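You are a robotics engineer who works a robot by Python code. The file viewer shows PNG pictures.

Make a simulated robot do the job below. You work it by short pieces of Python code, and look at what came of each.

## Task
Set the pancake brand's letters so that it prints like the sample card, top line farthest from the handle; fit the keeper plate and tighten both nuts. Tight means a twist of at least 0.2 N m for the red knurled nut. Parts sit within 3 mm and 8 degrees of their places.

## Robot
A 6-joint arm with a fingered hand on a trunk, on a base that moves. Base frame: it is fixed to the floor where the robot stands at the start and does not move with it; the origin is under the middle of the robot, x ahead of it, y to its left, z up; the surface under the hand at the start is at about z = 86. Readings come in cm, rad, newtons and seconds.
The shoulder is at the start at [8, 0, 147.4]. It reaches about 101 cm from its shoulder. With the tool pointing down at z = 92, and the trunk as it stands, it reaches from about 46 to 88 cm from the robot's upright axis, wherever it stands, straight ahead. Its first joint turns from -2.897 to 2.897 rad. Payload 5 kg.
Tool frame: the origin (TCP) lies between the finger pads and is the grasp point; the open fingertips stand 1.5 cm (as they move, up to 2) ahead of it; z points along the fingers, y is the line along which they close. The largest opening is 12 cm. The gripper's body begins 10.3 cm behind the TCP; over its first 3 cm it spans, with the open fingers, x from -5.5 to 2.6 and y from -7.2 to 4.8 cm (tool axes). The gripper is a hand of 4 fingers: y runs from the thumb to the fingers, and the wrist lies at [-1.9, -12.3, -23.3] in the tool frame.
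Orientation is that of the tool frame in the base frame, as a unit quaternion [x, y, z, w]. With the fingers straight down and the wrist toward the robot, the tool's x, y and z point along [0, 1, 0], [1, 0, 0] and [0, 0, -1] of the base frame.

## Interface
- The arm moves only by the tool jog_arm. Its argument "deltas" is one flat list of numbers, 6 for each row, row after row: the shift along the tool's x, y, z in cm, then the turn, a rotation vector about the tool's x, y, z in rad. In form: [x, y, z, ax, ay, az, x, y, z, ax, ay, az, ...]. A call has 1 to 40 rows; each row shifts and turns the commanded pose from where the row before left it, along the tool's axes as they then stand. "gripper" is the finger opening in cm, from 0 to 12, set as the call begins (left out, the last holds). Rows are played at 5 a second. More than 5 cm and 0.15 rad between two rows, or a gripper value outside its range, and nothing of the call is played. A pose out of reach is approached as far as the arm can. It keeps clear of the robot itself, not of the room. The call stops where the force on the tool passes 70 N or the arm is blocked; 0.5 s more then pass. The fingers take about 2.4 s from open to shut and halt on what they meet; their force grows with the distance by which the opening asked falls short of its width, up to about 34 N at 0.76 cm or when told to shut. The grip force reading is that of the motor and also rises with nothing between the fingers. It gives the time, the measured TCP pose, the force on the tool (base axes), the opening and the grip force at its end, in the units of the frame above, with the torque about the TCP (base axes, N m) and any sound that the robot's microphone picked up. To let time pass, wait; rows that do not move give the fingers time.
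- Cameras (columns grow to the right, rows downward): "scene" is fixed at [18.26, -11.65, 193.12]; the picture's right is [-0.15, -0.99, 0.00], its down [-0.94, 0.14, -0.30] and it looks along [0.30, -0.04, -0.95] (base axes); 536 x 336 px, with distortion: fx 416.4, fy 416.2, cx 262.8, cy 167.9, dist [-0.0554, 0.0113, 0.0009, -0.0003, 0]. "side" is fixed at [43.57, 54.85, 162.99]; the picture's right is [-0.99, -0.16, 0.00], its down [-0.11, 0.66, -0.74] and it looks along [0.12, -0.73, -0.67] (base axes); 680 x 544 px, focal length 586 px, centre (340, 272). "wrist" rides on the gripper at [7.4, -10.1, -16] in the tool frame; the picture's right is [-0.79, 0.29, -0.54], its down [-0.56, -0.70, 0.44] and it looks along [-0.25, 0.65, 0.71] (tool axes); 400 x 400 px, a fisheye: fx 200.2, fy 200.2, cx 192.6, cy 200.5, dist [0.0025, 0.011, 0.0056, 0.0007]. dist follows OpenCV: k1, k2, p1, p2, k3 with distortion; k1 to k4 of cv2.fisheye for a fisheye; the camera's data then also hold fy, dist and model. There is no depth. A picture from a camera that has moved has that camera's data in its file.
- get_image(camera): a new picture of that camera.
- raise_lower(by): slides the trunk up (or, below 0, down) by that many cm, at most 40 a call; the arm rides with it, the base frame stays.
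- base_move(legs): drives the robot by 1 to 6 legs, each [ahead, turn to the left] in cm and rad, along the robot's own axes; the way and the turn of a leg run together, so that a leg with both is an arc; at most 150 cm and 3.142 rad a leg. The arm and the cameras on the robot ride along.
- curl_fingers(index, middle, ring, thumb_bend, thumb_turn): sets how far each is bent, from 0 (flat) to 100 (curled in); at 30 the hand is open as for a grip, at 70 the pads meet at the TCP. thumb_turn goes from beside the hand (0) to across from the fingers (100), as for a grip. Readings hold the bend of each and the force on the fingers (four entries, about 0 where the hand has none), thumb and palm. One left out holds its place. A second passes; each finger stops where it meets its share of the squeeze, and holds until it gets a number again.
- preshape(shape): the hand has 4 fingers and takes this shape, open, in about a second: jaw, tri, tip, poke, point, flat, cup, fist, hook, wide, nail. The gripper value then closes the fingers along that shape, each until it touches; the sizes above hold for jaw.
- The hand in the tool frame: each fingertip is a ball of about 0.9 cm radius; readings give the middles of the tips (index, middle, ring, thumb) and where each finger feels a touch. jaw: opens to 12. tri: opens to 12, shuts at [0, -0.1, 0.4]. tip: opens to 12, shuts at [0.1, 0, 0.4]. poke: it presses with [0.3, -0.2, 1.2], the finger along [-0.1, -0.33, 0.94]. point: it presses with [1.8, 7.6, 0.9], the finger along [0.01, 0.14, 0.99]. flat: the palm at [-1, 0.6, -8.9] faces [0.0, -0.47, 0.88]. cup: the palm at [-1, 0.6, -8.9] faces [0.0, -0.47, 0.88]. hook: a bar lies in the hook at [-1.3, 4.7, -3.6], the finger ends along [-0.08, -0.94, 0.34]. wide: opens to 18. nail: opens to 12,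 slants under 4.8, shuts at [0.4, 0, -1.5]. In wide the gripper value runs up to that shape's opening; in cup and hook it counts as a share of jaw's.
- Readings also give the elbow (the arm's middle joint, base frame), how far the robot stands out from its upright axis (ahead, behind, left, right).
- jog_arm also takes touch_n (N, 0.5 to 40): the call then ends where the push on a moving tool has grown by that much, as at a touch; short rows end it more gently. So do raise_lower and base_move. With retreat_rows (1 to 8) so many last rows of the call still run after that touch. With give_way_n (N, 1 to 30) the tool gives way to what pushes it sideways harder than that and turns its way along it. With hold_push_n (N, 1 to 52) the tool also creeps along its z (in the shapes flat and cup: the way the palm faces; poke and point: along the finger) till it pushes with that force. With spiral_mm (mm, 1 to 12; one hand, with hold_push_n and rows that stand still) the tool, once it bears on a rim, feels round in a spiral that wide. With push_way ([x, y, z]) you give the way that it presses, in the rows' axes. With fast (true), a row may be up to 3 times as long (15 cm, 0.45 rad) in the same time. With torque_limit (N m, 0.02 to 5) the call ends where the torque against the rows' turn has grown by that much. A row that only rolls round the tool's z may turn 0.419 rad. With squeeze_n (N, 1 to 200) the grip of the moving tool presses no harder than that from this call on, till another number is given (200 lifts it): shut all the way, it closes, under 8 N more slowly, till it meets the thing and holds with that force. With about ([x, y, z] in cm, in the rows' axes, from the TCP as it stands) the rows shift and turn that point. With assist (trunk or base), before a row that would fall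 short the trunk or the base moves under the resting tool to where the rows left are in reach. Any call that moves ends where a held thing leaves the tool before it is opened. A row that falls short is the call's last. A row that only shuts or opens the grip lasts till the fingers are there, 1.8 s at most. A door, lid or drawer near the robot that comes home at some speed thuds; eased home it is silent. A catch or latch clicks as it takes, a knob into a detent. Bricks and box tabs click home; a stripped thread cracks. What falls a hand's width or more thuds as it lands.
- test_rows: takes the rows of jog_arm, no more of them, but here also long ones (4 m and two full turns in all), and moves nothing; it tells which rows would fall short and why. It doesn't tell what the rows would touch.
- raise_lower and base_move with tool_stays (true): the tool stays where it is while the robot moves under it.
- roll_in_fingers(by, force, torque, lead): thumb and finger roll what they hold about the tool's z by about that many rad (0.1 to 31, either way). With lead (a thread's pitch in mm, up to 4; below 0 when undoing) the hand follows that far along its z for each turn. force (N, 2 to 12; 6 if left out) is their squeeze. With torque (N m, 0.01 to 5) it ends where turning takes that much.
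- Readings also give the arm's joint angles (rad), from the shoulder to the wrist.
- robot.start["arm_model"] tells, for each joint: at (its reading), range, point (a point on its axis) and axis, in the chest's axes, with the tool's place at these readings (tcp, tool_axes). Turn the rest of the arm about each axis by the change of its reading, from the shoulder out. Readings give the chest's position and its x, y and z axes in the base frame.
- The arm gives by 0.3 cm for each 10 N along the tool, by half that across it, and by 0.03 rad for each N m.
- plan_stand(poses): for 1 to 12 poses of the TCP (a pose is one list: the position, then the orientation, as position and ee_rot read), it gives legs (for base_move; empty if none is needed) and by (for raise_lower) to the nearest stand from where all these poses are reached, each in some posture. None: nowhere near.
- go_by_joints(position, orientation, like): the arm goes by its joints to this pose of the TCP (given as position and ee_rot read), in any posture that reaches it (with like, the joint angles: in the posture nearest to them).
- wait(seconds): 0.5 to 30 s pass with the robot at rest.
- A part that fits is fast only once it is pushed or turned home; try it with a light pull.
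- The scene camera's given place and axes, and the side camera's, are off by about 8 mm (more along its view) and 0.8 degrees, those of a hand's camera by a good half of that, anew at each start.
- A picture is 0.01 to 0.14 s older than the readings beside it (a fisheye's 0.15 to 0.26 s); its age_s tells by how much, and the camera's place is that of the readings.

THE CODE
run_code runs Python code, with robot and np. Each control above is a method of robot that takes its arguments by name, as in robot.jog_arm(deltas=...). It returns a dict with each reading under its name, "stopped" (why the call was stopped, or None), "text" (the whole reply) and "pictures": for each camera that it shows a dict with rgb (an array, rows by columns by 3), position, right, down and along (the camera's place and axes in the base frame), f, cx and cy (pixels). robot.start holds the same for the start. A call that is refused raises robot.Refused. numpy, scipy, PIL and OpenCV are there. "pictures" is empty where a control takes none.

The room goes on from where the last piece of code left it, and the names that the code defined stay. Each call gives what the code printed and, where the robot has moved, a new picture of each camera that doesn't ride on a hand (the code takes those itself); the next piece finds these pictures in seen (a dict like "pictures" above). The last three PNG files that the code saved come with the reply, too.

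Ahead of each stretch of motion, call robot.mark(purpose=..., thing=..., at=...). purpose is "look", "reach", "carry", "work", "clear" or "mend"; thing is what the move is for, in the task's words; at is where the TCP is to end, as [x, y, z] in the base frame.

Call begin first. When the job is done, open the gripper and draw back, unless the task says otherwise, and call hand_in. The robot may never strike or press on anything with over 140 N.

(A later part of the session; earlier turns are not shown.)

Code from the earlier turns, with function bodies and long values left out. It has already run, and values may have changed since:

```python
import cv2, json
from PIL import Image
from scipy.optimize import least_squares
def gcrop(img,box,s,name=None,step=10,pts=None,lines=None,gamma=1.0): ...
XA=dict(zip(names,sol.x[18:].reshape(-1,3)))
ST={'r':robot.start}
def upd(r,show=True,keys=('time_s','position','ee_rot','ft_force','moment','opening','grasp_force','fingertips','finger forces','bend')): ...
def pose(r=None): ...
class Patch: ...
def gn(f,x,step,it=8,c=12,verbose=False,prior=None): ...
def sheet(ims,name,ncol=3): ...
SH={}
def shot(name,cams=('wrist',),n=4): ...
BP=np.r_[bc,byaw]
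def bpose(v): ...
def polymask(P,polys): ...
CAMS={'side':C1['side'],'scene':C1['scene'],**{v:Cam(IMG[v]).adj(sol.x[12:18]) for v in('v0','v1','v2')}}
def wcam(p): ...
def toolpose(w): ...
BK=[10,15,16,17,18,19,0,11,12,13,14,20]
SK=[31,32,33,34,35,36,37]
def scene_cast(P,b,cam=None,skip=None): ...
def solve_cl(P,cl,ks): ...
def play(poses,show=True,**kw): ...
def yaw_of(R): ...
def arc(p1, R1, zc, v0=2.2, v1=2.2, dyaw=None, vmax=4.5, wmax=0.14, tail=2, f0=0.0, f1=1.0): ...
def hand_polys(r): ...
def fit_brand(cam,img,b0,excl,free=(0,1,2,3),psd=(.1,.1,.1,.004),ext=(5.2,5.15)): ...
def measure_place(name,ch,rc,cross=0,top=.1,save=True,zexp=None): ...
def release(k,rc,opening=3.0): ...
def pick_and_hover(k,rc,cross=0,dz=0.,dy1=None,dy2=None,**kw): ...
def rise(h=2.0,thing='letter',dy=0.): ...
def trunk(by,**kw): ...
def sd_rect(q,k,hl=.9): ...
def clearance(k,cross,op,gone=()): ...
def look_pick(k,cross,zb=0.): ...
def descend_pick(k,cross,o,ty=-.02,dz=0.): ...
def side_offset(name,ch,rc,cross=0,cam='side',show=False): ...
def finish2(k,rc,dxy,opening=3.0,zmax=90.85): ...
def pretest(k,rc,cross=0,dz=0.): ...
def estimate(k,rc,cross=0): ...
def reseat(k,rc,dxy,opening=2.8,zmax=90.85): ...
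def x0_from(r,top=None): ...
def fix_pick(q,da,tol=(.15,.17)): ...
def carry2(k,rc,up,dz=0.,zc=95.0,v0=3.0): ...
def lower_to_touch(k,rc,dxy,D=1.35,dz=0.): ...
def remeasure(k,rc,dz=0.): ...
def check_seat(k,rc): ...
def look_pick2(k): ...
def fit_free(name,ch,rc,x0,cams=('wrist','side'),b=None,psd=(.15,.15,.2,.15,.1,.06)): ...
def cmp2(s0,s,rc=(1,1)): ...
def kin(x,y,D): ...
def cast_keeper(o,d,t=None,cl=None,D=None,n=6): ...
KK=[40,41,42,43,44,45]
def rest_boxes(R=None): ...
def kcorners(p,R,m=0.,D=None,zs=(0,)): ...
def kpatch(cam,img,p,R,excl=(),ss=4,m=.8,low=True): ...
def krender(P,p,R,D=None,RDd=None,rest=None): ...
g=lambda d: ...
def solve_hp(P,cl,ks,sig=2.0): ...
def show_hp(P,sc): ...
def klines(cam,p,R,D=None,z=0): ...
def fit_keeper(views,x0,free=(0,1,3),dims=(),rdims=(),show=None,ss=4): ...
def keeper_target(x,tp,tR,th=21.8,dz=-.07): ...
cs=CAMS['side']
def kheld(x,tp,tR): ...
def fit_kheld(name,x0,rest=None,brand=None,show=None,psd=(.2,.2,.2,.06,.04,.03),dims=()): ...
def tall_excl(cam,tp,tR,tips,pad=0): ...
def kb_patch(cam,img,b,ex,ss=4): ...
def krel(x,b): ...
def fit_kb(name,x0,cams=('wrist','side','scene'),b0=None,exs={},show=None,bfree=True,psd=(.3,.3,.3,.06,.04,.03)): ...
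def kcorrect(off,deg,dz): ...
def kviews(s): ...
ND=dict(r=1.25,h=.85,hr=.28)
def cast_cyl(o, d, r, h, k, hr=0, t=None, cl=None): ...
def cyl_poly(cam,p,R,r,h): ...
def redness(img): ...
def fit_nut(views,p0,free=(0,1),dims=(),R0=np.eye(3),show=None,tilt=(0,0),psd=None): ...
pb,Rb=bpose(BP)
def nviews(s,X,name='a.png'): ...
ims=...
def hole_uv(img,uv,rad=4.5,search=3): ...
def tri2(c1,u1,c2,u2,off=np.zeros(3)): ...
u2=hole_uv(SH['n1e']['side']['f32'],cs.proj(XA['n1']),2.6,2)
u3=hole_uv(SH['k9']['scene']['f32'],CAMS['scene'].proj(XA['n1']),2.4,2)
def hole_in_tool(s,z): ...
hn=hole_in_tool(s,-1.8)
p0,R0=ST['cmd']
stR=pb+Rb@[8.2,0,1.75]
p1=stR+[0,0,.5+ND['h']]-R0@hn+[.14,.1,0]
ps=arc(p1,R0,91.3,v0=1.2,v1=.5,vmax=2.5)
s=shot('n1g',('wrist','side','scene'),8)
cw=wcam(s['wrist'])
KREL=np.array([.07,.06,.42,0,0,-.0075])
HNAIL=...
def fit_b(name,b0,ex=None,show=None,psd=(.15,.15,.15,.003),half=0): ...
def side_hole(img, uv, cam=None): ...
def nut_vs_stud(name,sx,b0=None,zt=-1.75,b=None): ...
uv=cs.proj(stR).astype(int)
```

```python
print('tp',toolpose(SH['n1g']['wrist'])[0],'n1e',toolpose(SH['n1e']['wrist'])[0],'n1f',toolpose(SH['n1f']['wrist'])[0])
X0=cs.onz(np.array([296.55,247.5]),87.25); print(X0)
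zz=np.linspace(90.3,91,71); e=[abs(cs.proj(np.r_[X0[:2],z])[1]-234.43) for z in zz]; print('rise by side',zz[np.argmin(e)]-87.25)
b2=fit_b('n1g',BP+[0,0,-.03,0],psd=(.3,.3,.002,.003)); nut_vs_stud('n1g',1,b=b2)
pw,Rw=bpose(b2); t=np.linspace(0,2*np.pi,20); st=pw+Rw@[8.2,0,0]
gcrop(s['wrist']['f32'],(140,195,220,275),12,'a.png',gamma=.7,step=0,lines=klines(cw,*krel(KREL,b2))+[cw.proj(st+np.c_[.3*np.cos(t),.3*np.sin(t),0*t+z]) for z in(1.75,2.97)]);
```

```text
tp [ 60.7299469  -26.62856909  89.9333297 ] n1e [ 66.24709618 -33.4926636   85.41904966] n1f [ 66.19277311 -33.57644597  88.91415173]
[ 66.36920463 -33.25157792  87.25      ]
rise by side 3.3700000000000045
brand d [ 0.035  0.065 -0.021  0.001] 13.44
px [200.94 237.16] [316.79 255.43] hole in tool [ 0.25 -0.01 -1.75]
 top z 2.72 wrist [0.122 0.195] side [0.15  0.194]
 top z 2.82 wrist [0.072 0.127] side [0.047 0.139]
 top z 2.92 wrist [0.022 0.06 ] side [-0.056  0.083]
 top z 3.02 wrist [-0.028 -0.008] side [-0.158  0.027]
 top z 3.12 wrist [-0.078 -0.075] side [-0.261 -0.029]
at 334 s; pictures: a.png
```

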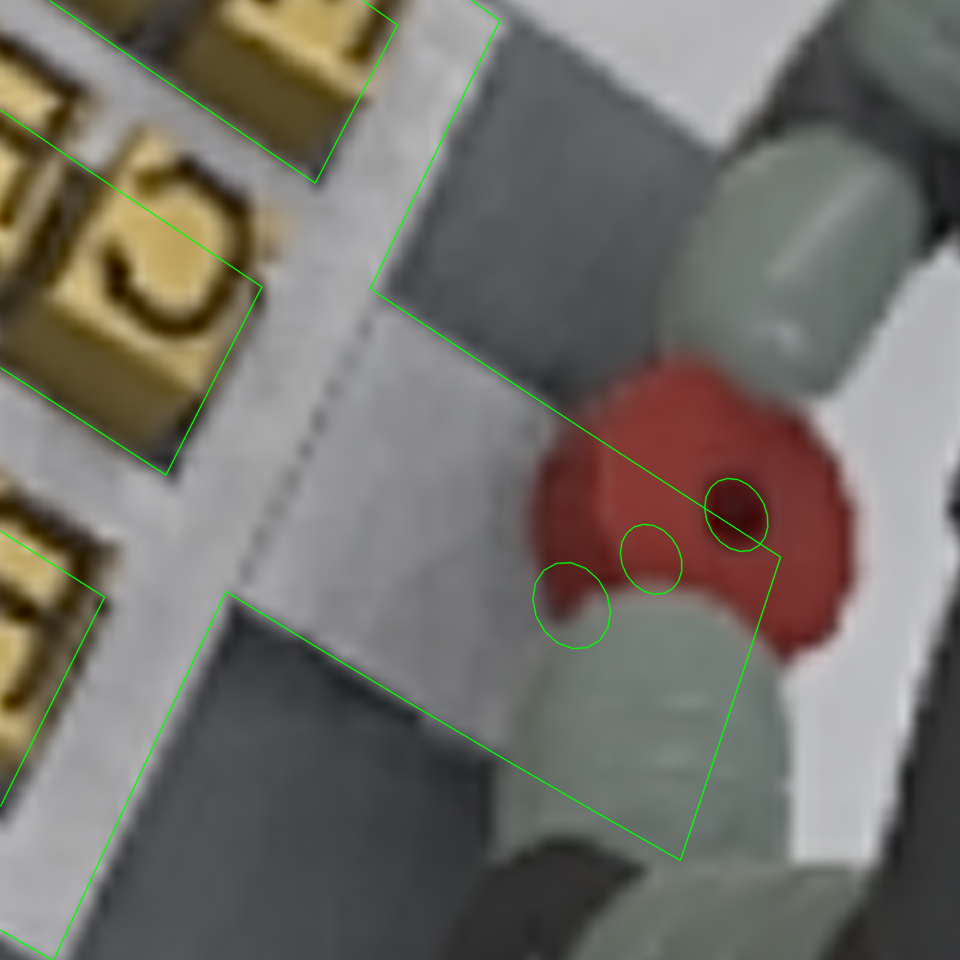

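```python
p0,R0=ST['cmd']; p=p0-Rb@[0,.08,0]; robot.mark(purpose='carry',thing='red knurled nut',at=[float(v) for v in p-[0,0,.6]])
r=play([(p-[0,0,z],R0) for z in(.1,.25,.4,.55,.7,.85,1.0,1.15,1.3)],touch_n=2); print(ST['cmd'][0],r['moment'])
s=shot('n1h',('wrist','side'),8); cw=wcam(s['wrist']); tp,tR=toolpose(s['wrist']); nviews(s,stR+[0,0,.3])
b2=fit_b('n1h',b2,psd=(.3,.3,.1,.003)); nut_vs_stud('n1h',1,b=b2);
```

```text
t 335.9 stop: stopped in row 7: the force on the tool changed by as much as was asked; the commanded pose now lies on the row's line, as far along as the tool got | pos [60.59, -26.73, 89.16] err [-0.14 -0.15  0.45] [ 0.003  0.002 -0.006] rows 9
   F [2.5, 0.0, -1.1] open 1.97 ff [5.7, 0.2, 0.1, 0.1, 2.9, 0.0] touch [[0.11, 1.23, -1.11], None, None, [0.45, -1.38, -1.51]] tips [0.41, 1.77, -1.42] [0.19, -2.24, -1.62] chest 140.94 []
[ 60.73403684 -26.57599991  89.16      ] [0.01, 0.04, -0.03]
brand d [-0.087  0.033  0.268  0.001] 11.99
px [199.64 237.36] [317.81 258.98] hole in tool [ 0.37 -0.11 -1.75]
 top z 1.71 wrist [0.079 0.072] side [0.353 0.109]
 top z 1.81 wrist [0.03  0.005] side [0.251 0.054]
 top z 1.91 wrist [-0.019 -0.062] side [ 0.15  -0.001]
 top z 2.01 wrist [-0.068 -0.129] side [ 0.048 -0.056]
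 top z 2.11 wrist [-0.117 -0.196] side [-0.053 -0.111]
at 336 s; pictures: scene, side, a.png
```

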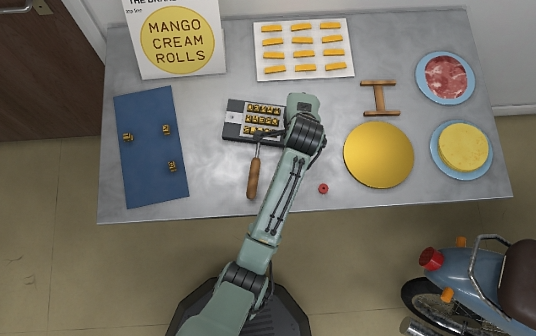

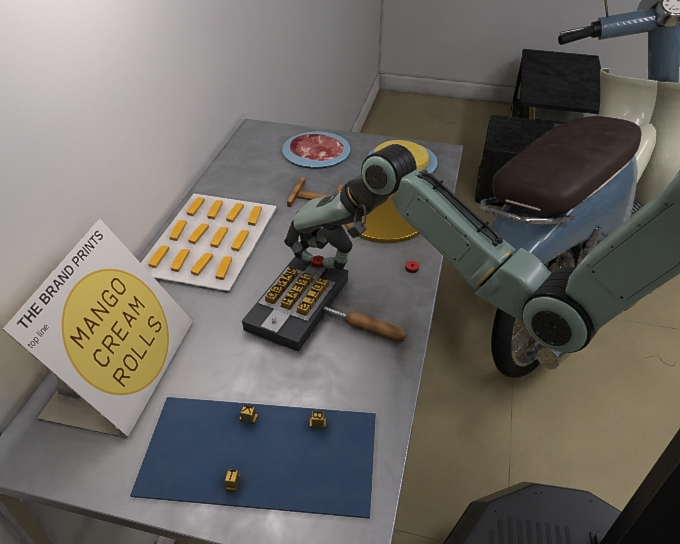

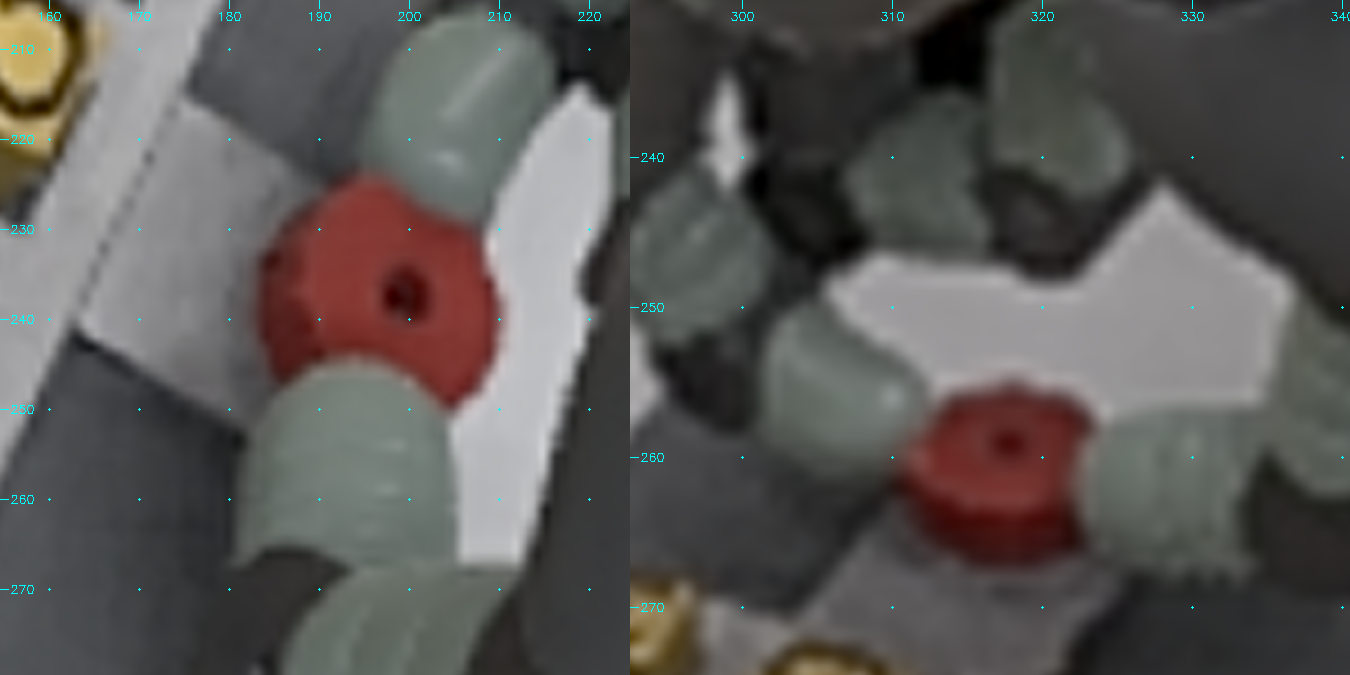

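```python
p0,R0=ST['cmd']; p=p0+R0[:,1]*.07+R0[:,0]*.04; robot.mark(purpose='work',thing='red knurled nut',at=[float(v) for v in p-[0,0,.3]])
r=play([(p-[0,0,z],R0) for z in(.0,.1,.2,.3,.4,.5,.6,.7)],touch_n=3.5); print(ST['cmd'][0],r['moment'],r['text'][-300:])
s=shot('n1i',('wrist','side'),8); cw=wcam(s['wrist']); tp,tR=toolpose(s['wrist']); nviews(s,stR+[0,0,.3])
def hole_z(s,sx,uv=None):
    S_=pb+Rb@[sx*8.2,0,0]; zz=np.linspace(.8,3.5,271); U=cs.proj(S_+np.c_[0*zz,0*zz,zz])
    u=side_hole(s['side']['f32'],hole_uv(s['side']['f32'],cs.proj(S_+[0,0,2]) if uv is None else uv,2.4,2)); i=np.abs(U[:,1]-u[1]).argmin(); print('side hole',np.round(u,2),'top z',round(zz[i],2),'du',round(u[0]-U[i,0],2),'in tool',np.round(hole_in_tool(s,-1.75),2)); return zz[i]
hole_z(SH['n1h'],1); hole_z(s,1)
```

```text
t 338.3 stop: stopped in row 8: the force on the tool changed by as much as was asked; the commanded pose now lies on the row's line, as far along as the tool got | pos [60.57, -26.71, 88.75] err [-0.24 -0.15  0.29] [ 0.004  0.001 -0.006] rows 8
   F [0.8, -1.0, 1.1] open 2.1 ff [4.5, 0.0, 0.0, 0.1, 4.3, 0.0] touch [[0.18, 1.23, -1.23], None, None, [0.49, -1.38, -1.55]] tips [0.51, 1.81, -1.52] [0.34, -2.15, -1.74] chest 140.88 []
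[ 60.81254049 -26.55763752  88.75      ] [0.01, -0.02, 0.02] ands out: [67.7, 29.6, 33.8, 33.8]
chest position: [-0.02, -0.02, 140.88]
chest axes: [[1.0, 0.0, 0.0002], [0.0, 1.0, 0.0002], [-0.0002, -0.0002, 1.0]]
stopped in row 8: the force on the tool changed by as much as was asked; the commanded pose now lies on the row's line, as far along as the tool got
side hole [317.81 258.98] top z 2.03 du 0.38 in tool [ 0.37 -0.11 -1.75]
side hole [317.79 259.46] top z 1.91 du 0.35 in tool [ 0.25  0.01 -1.75]
at 338 s; pictures: scene, side, a.png
```

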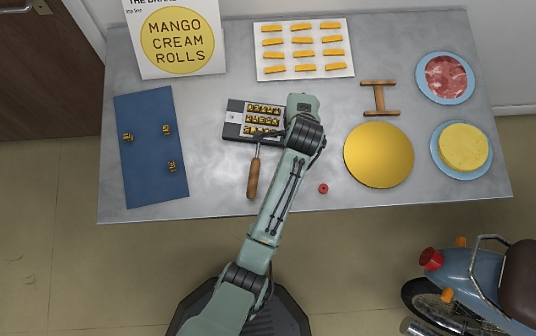

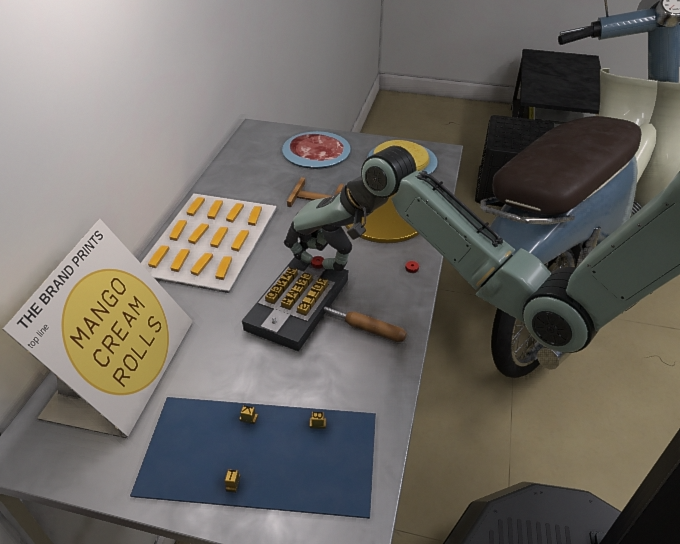

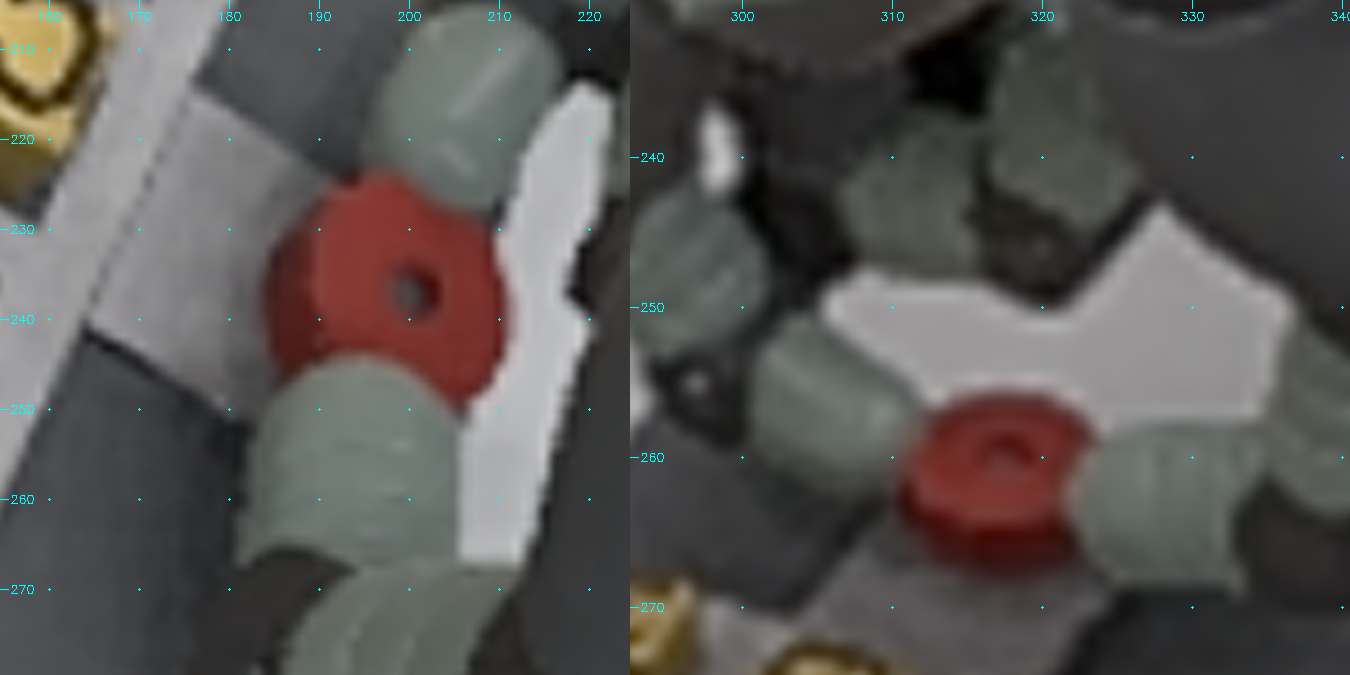

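```python
p0,R0=ST['cmd']; robot.mark(purpose='work',thing='red knurled nut',at=[float(v) for v in p0-[0,0,.1]])
r=upd(robot.roll_in_fingers(by=6.28,force=6,torque=.12,lead=1.0),False); print(r['text'])
s=shot('n1j',('wrist','side'),8); nviews(s,stR+[0,0,.3]); hole_z(s,1)
```

```text
time_s: 360.7
position: [60.64, -26.66, 88.61]
ee_rot: [0.803, 0.595, 0.001, -0.002]
ft_force: [-0.9, 0.8, 0.8]
moment: [0.02, -0.01, -0.01]
opening: 2.79
grasp_force: 0.1
shape: nail
bend: [72.0, 93.0, 96.0, 48.0, 100.0]
finger forces: [0.0, 0.0, 0.0, 0.0, 0.0, 0.0]
fingertips: [[1.13, 2.23, -1.63], [-1.07, -0.44, -5.73], [-3.34, -0.71, -6.68], [-0.28, -2.28, -1.72]]
joint angles: [0.557, 0.269, 0.0, 1.689, 0.162, -1.335, -0.248]
elbow: [20.01, -7.93, 102.79]
trunk travel left (down, up): [-68.8, 15.2]
robot x, y, heading: [0.27, 0.62, 0.001]
stands out: [68.3, 29.6, 33.8, 33.8]
chest position: [0.01, -0.01, 140.88]
chest axes: [[1.0, 0.0001, 0.0], [-0.0001, 1.0, 0.0001], [0.0, -0.0001, 1.0]]
fingers rolled: 6.248
strokes: 11
side hole [314.46 259.59] top z 1.87 du -2.98 in tool [ 0.17  0.07 -1.75]
at 361 s; pictures: scene, side, a.png
```

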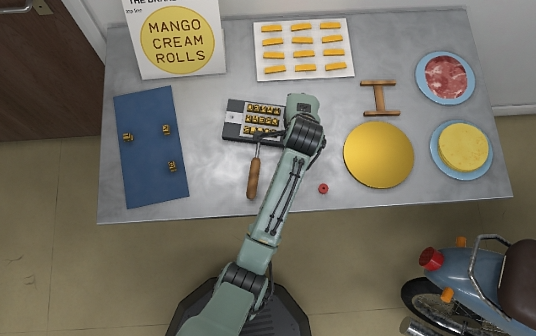

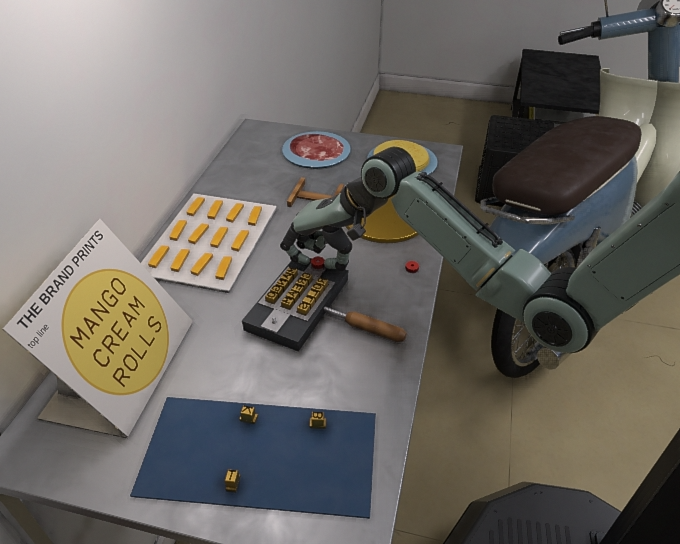

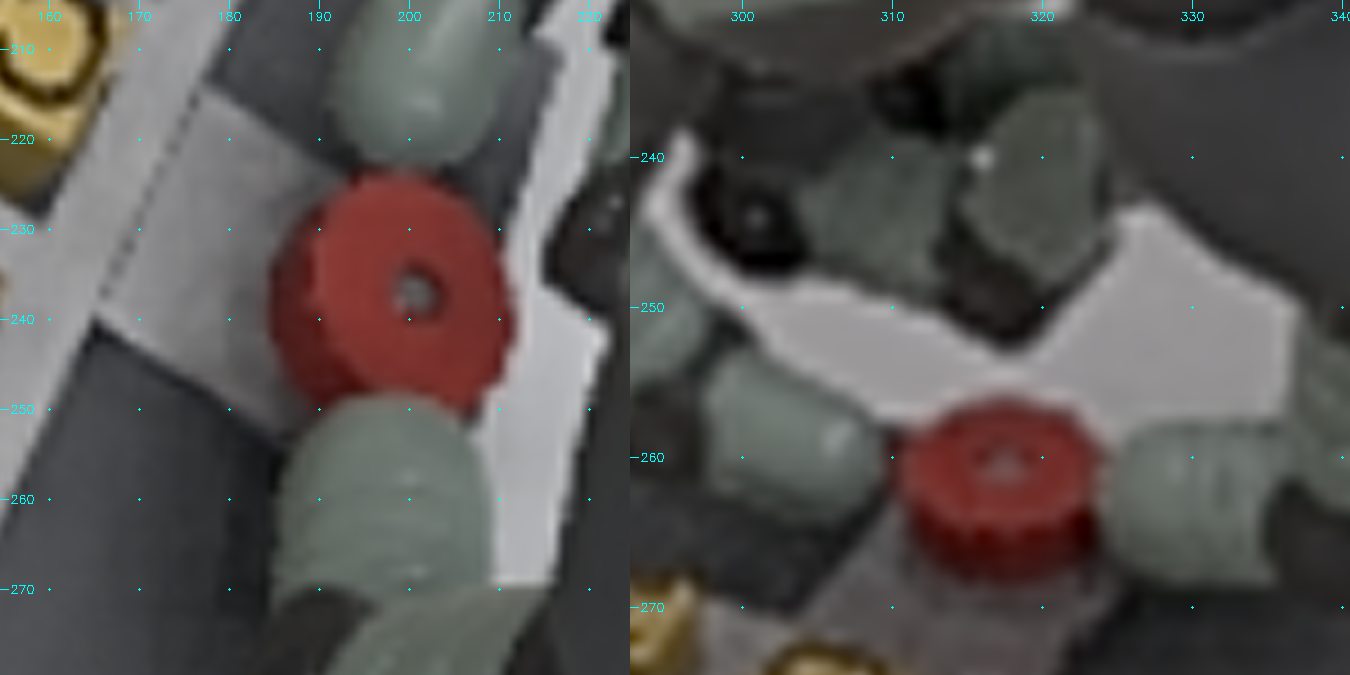

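```python
def nut_z(name,sx,z0=1.8,show=None,ex=None):
    s=SH[name]; S_=pb+Rb@[sx*8.2,0,0]; poly=cyl_poly(cs,S_+[0,0,z0+.3],np.eye(3),1.7,1.4); P=Patch(cs,s['side']['f32'],np.r_[poly.min(0)-2,poly.max(0)+3],6,.55); uc=cs.proj(S_+[0,0,z0])
    U,Vv=np.meshgrid(np.arange(P.w)+P.box[0],np.arange(P.h)+P.box[1]); P.mask=polymask(P,[poly])&(np.abs(U-uc[0]-.3)<3.6)&(np.hypot(U-uc[0],(Vv-uc[1]+.3)*1.1)>2.9)
    P.grad=np.stack([(Vv>uc[1]+2)*1.],-1)
    def f(y):
        o,d=P.rays(S_+[0,0,y[0]],np.eye(3)); cl=cast_cyl(o,d,1.25,.78,60,0)[1]; cl[cl>61]=62; return solve_cl(P,cl,[0,60,62])
    y,e,sd=gn(f,[z0],[.04],it=10,c=20); print(name,'nut top z',np.round(y,3),round(e,1),np.round(sd,3)); return y[0]
for k in('n1h','n1i','n1j'): nut_z(k,1)
def wrist_nut(name,sx,b0):
    s=SH[name]; b=fit_b(name,b0,psd=(.3,.3,.1,.003)); return b
Image.fromarray(np.hstack([gcrop(SH[k]['side']['f32'],(308,252,328,272),22,gamma=.7,step=2) for k in('n1h','n1i','n1j')])).save('a.png')
```

```text
n1h nut top z [1.836] 18.1 [0.059]
n1i nut top z [1.484] 21.6 [0.06]
n1j nut top z [1.321] 20.1 [0.063]
at 361 s; pictures: a.png
```

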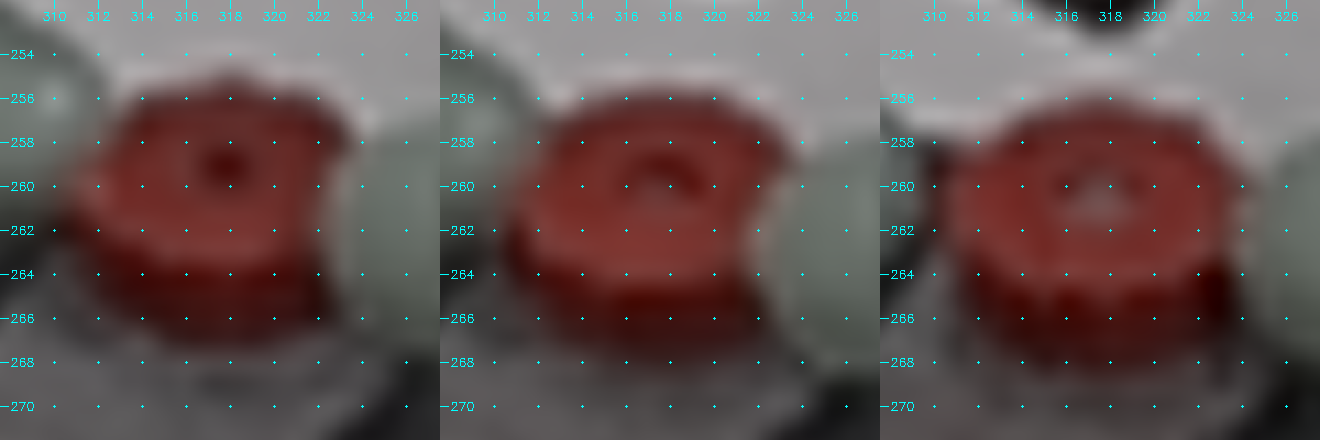

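```python
robot.mark(purpose='work',thing='red knurled nut',at=[float(v) for v in pose()[0]-[0,0,.25]])
r=upd(robot.roll_in_fingers(by=17,force=6,torque=.12,lead=1.0),False); print(r['text'][:420],'...',r['text'][-120:])
s=shot('n1k',('wrist','side'),8); nviews(s,stR+[0,0,.3]); nut_z('n1k',1,1.2)
Image.fromarray(np.hstack([gcrop(SH[k]['side']['f32'],(308,252,328,272),22,gamma=.7,step=2) for k in('n1j','n1k')])).save('b.png')
```

```text
time_s: 437.3
position: [60.76, -26.85, 88.55]
ee_rot: [0.714, 0.7, 0.017, 0.017]
ft_force: [-0.2, -0.4, -0.2]
moment: [-0.03, -0.01, -0.05]
opening: 4.07
grasp_force: 0.1
shape: nail
bend: [67.0, 93.0, 95.0, 48.0, 100.0]
finger forces: [0.1, 0.1, 0.1, 0.0, 0.0, 0.0]
fingertips: [[0.32, 3.05, -1.38], [-1.1, -0.42, -5.62], [-3.35, -0.82, -6.57], [0.26, -3.05, -1.74]]
joint angles: [0.628, 0.291, 0.0, 1.635, 0.387, -1. ...  [0.0001, -0.0001, 1.0]]
fingers rolled: 13.631
strokes: 23
stopped: the twist at the wrist rose to the torque asked for
n1k nut top z [1.471] 15.4 [0.038]
at 437 s; pictures: scene, side, a.png, b.png
```

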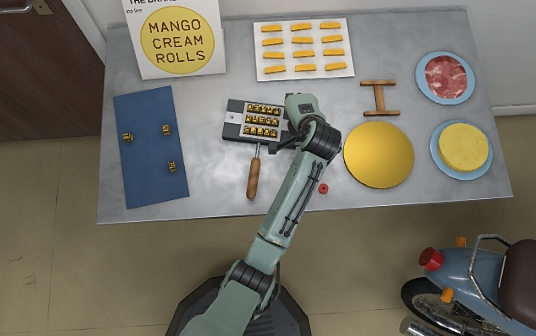

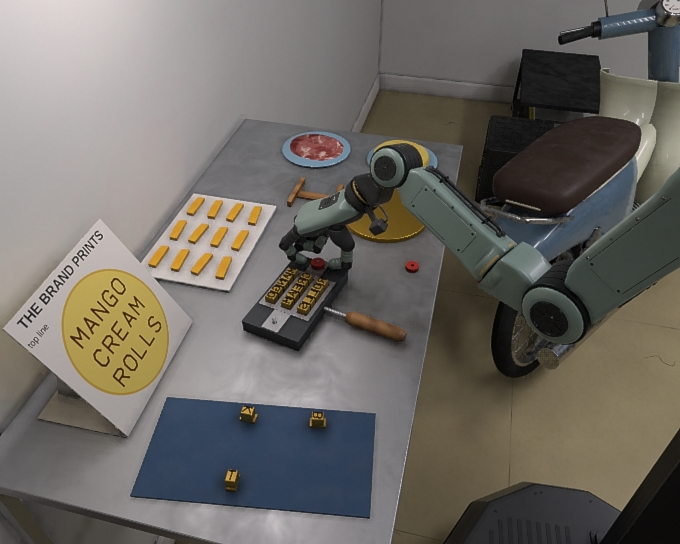

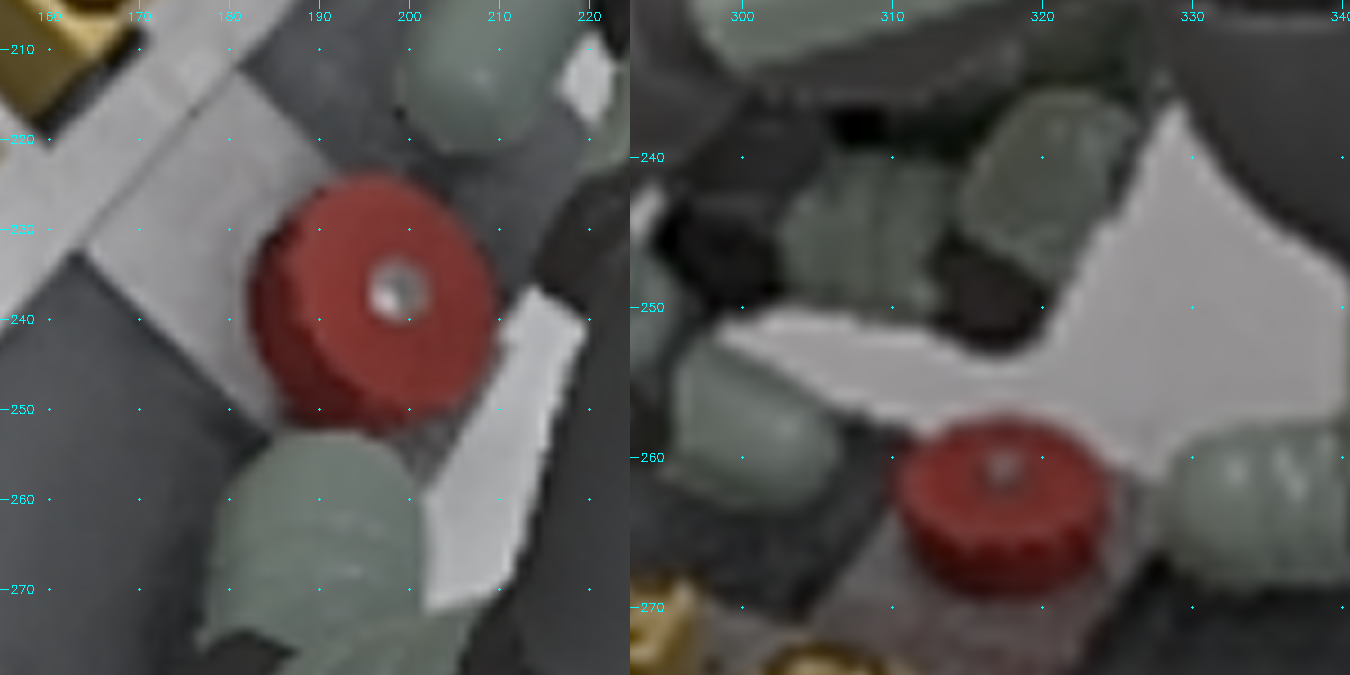

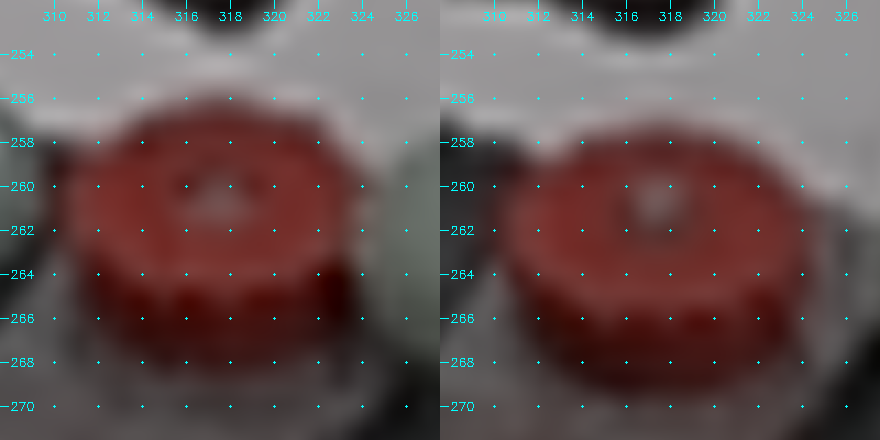

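```python
ND.update(r=1.27,h=.84)
cw=wcam(s['wrist']); tp,tR=toolpose(s['wrist']); print(tp,np.round(tR,3),np.degrees(yaw_of(tR)), r['joint angles'])
b3=fit_b('n1k',BP+[0,0,.15,0],psd=(.3,.3,.1,.003),show='b.png'); pw,Rw=bpose(b3); st=pw+Rw@[8.2,0,0]
HN=[np.array([[178,262],[184,253.5],[191,251.5],[198,253],[203,260],[205,280],[176,280]],float)]
for z in(1.2,1.35,1.5): print(z,np.round(tR.T@(st+[0,0,z]-tp),2),cw.proj(st+[0,0,z]))
gcrop(s['wrist']['f32'],(160,205,220,265),16,'a.png',gamma=.7,step=5,lines=klines(cw,*krel(KREL,b3))[:1]+[cw.proj(st+np.c_[rr*np.cos(t),rr*np.sin(t),0*t+z]) for rr,z in((.22,1.75),(1.27,1.3),(1.27,.46))]);
```

```text
[ 60.68440721 -26.86347059  88.55735143] [[ 0.02   0.999  0.049]
 [ 1.    -0.02   0.004]
 [ 0.005  0.048 -0.999]] -1.1754078923585705 [0.628, 0.291, 0.0, 1.635, 0.387, -1.346, -0.581]
brand d [-0.131 -0.028  0.101  0.017] 23.08
1.2 [ 0.39  0.09 -1.52] [198.7187369  236.34047078]
1.35 [ 0.39  0.09 -1.67] [199.63408132 235.79141089]
1.5 [ 0.39  0.1  -1.82] [200.55987455 235.23533338]
at 437 s; pictures: b.png, a.png
```

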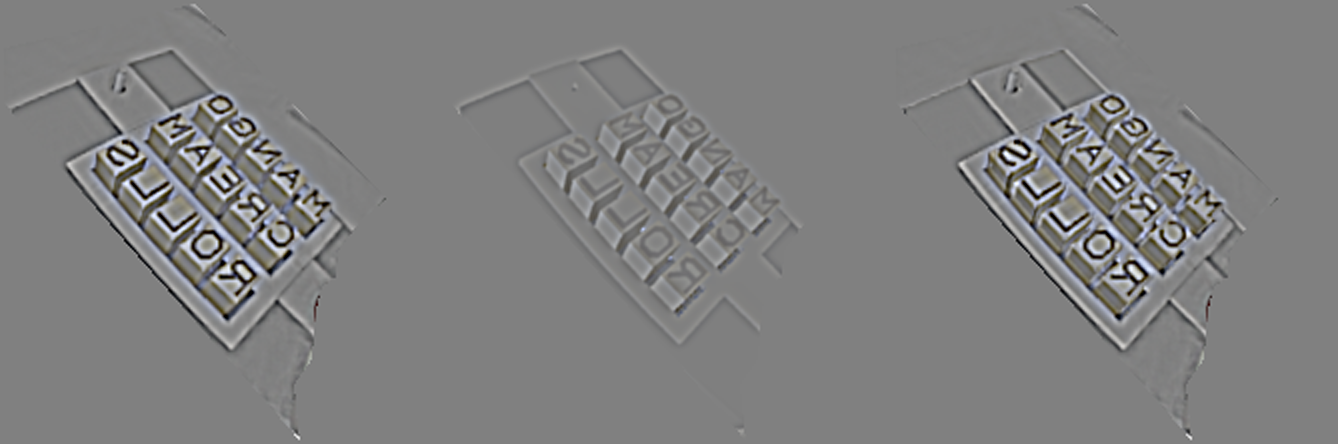

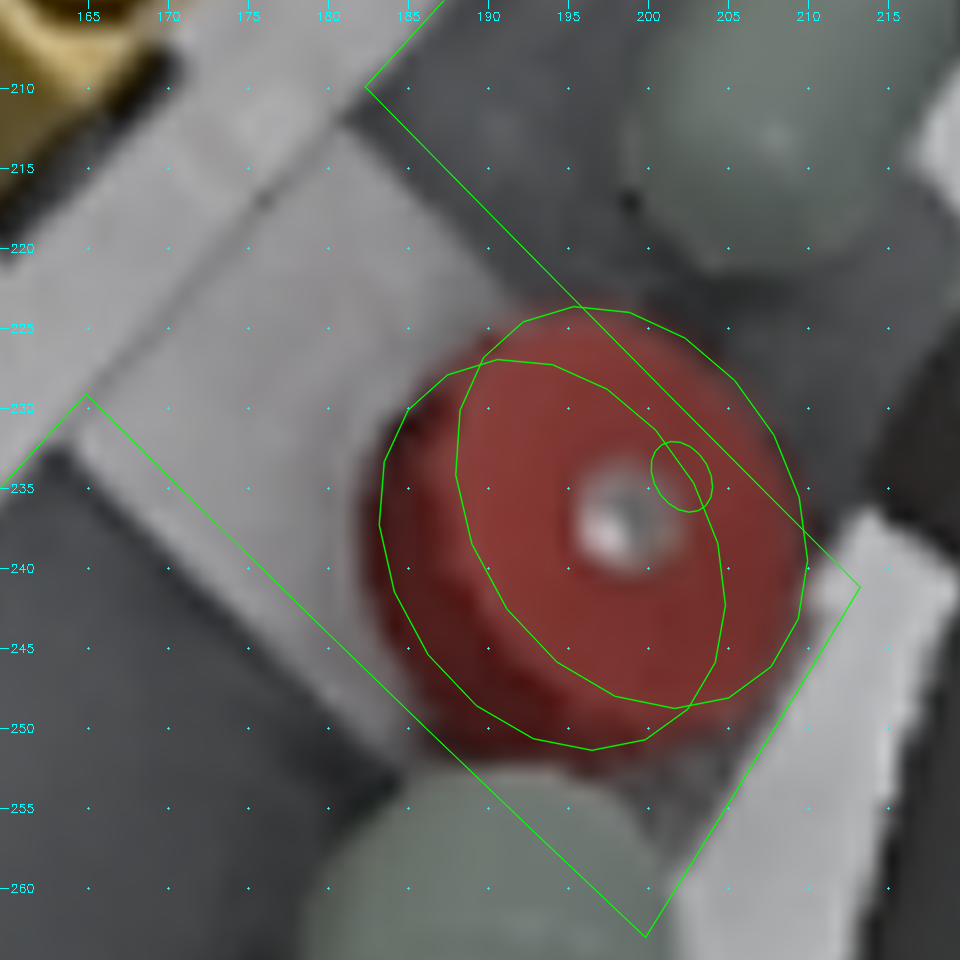

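```python
s2=shot('n1l',('wrist','side','scene'),6)
uv=cs.proj(BP[:3]).astype(int); box=(uv[0]-60,uv[1]-50,uv[0]+60,uv[1]+45)
A=gcrop(SH['n1j']['side']['f32'],box,6,gamma=.7,step=0); B=gcrop(s2['side']['f32'],box,6,gamma=.7,step=0)
Df=np.clip(128+2*(B.astype(float)-A),0,255).astype(np.uint8)
Image.fromarray(np.vstack([np.hstack([A,B]),np.hstack([Df,gcrop(s2['wrist']['f32'],(20,130,260,320),3,gamma=.8,step=0,lines=klines(wcam(s2['wrist']),*krel(KREL,BP)))])])).save('a.png')
print(toolpose(s2['wrist']),s2['wrist'].get('age_s'), np.abs(s2['wrist']['f32']-s['wrist']['f32']).mean())
```

```text
(array([ 60.68440721, -26.86347059,  88.55735143]), array([[ 0.02024881,  0.99861303,  0.04860049],
       [ 0.99978016, -0.02048916,  0.00445219],
       [ 0.0054418 ,  0.04849965, -0.99880838]])) 0.227 2.106105
at 437 s; pictures: a.png
```

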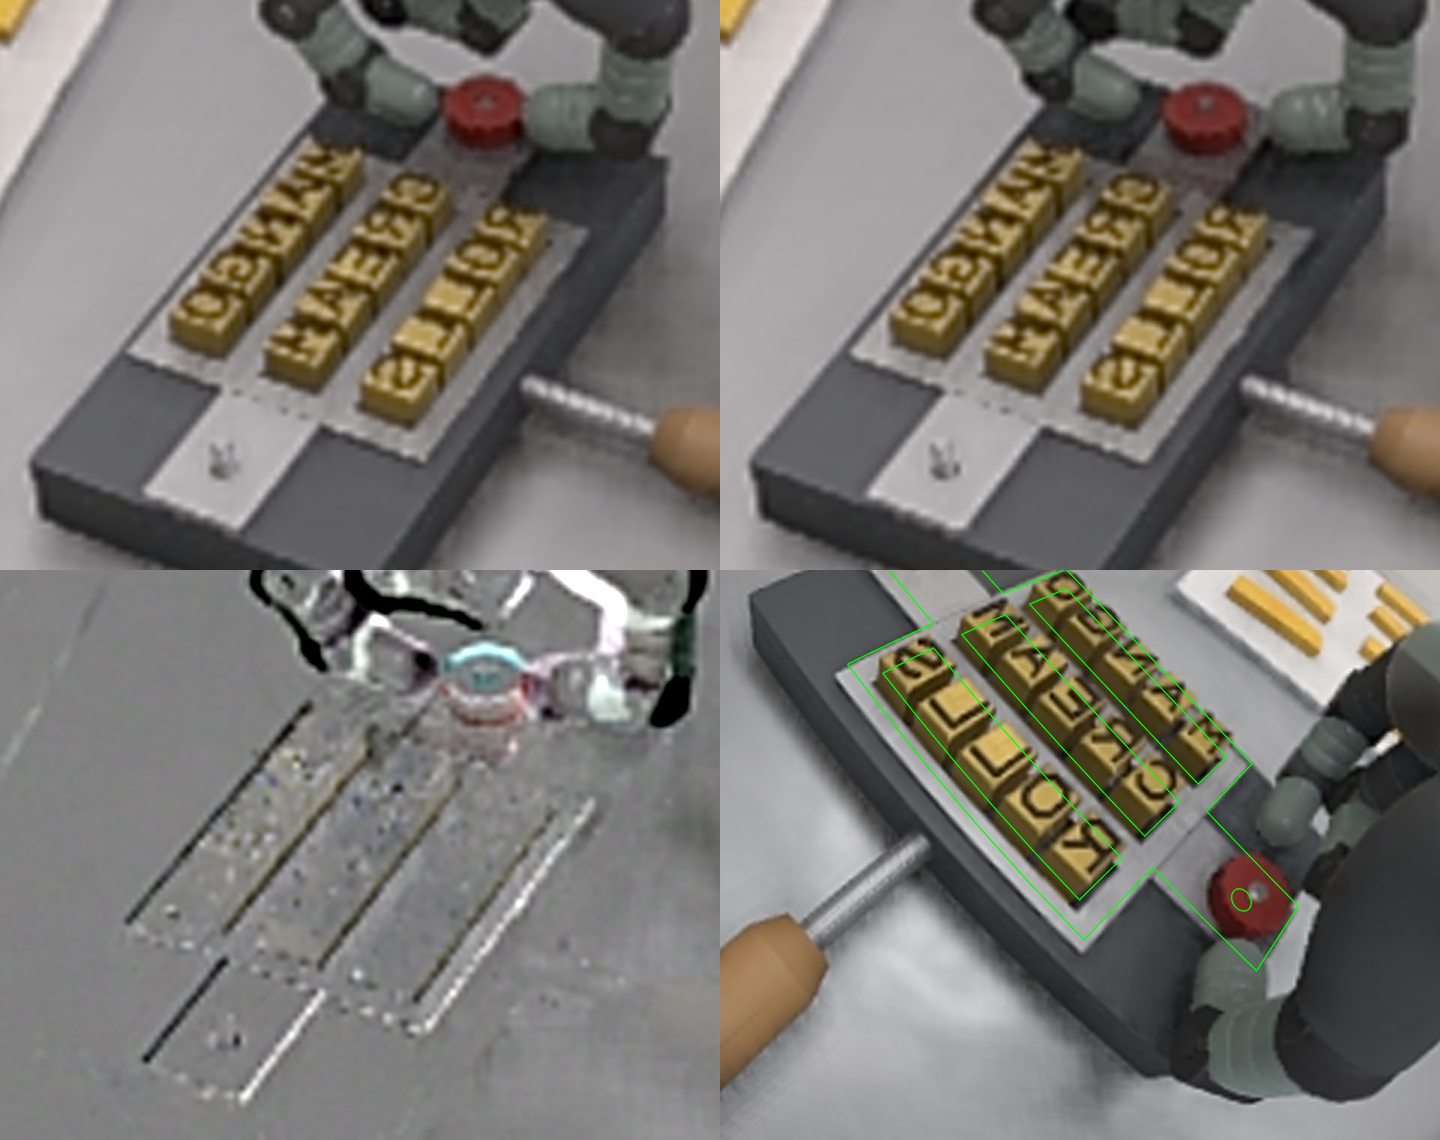

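```python
r=upd(robot.wait(seconds=.5),False); print(r['position'],r['ee_rot'],r['mean force'],r['moment'],r['opening'],r['fingertips'],r['joint angles'])
s=shot('n1m',('wrist','side','scene'),6); cw=wcam(s['wrist']); tp,tR=toolpose(s['wrist']); print(tp,np.round(tR,3),np.degrees(yaw_of(tR)))
KREL=np.array([.02,0,.42,0,0,0]); b3=fit_b('n1m',BP+[0,0,.15,0],psd=(.3,.3,.1,.003),show='b.png'); pw,Rw=bpose(b3); st=pw+Rw@[8.2,0,0]
for z in(1.2,1.35,1.5): print(z,np.round(tR.T@(st+[0,0,z]-tp),2),cw.proj(st+[0,0,z]))
gcrop(s['wrist']['f32'],(160,205,220,265),16,'a.png',gamma=.7,step=5,lines=klines(cw,*krel(KREL,b3))[:1]+[cw.proj(st+np.c_[rr*np.cos(t),rr*np.sin(t),0*t+z]) for rr,z in((.22,1.75),(1.27,1.3),(1.27,.46))]);
```

```text
[60.76, -26.85, 88.56] [0.714, 0.699, 0.018, 0.017] [-0.17, 0.16, 0.55] [0.03, 0.0, 0.0] 4.07 [[0.32, 3.05, -1.38], [-1.1, -0.42, -5.62], [-3.35, -0.82, -6.57], [0.26, -3.05, -1.74]] [0.628, 0.291, 0.0, 1.635, 0.387, -1.346, -0.579]
[ 60.69436658 -26.8541696   88.56078712] [[ 0.021  0.999  0.048]
 [ 1.    -0.022  0.005]
 [ 0.006  0.048 -0.999]] -1.2362118392114738
brand d [-0.198 -0.024  0.143 -0.002] 12.66
1.2 [ 0.42 -0.13 -1.57] [198.09664272 237.88119828]
1.35 [ 0.42 -0.13 -1.72] [199.01600911 237.33659918]
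1.5 [ 0.42 -0.12 -1.87] [199.94602865 236.78491674]
at 438 s; pictures: scene, side, b.png, a.png
```

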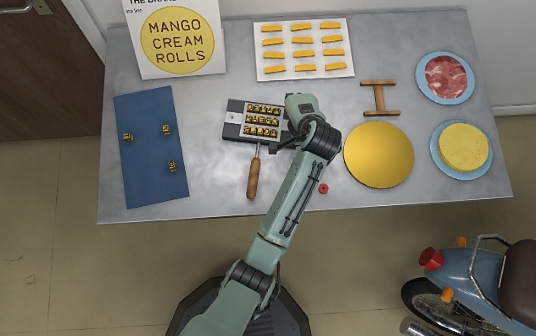

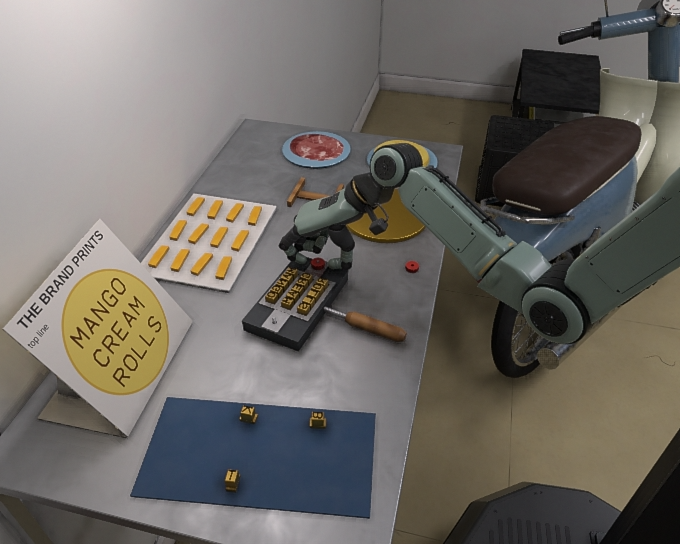

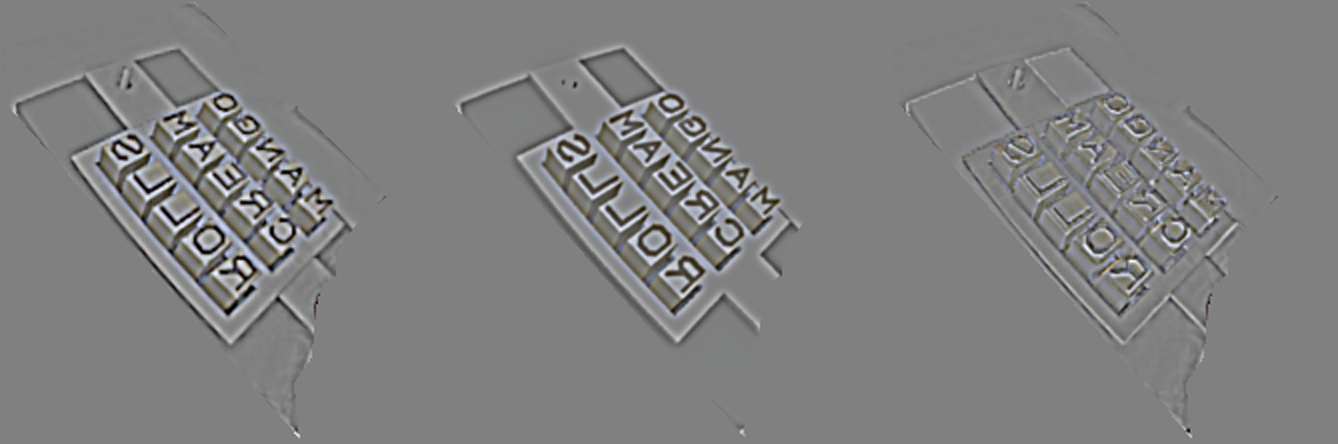

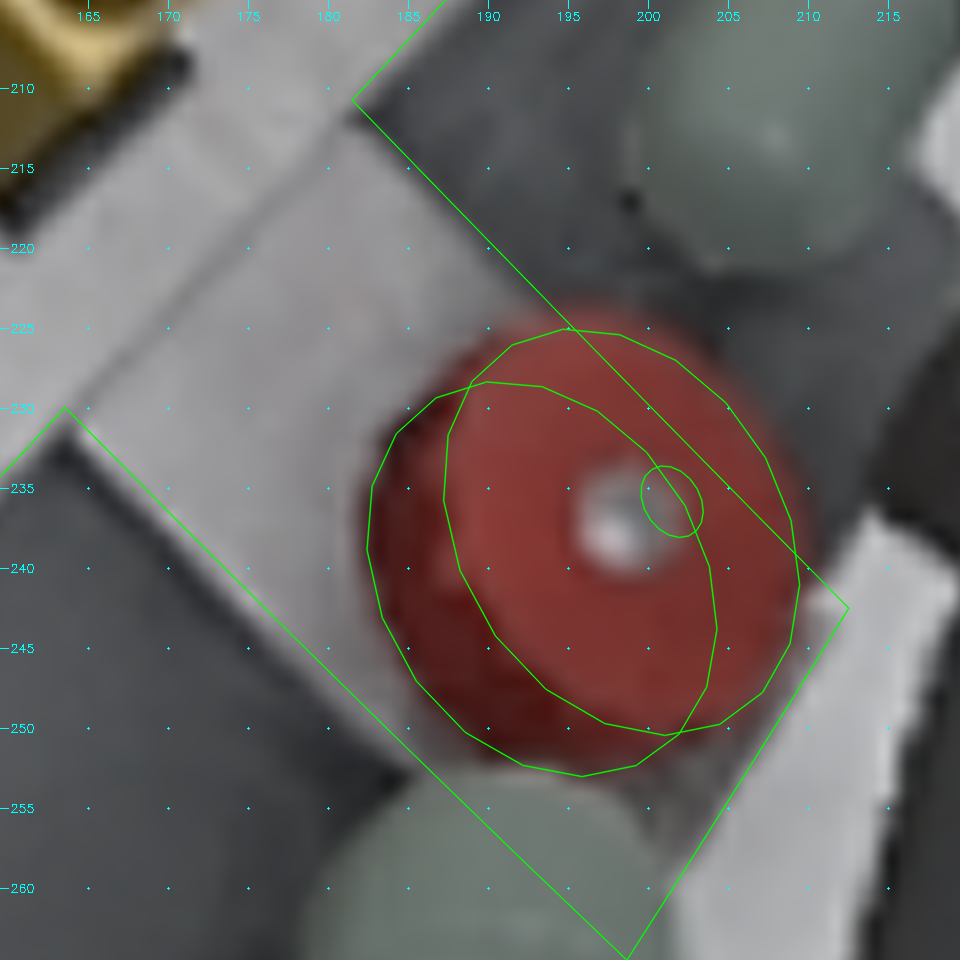

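```python
ST['cmd']=pose(r); p0,R0=ST['cmd']; robot.mark(purpose='work',thing='red knurled nut',at=[float(v) for v in p0])
r=play([(p0,R0)]*3,gripper=0,squeeze_n=24); print(r['moment'],r['grasp_force'])
s=shot('n1n',('wrist','side'),4); nviews(s,stR)
```

```text
t 439.7 stop: None | pos [60.74, -26.89, 88.57] err [-0.02 -0.04  0.01] [ 0.003  0.003 -0.001] rows 3
   F [-0.12, 0.13, 0.43] open 1.74 ff [20.3, 0.0, 0.1, 0.0, 19.9, 0.0] touch [[0.26, 1.07, -1.2], None, None, [0.06, -1.42, -1.05]] tips [0.39, 1.65, -1.52] [0.3, -2.11, -1.63] chest 140.88 []
[-0.01, 0.07, -0.08] 24.1
at 440 s; pictures: scene, side, a.png
```

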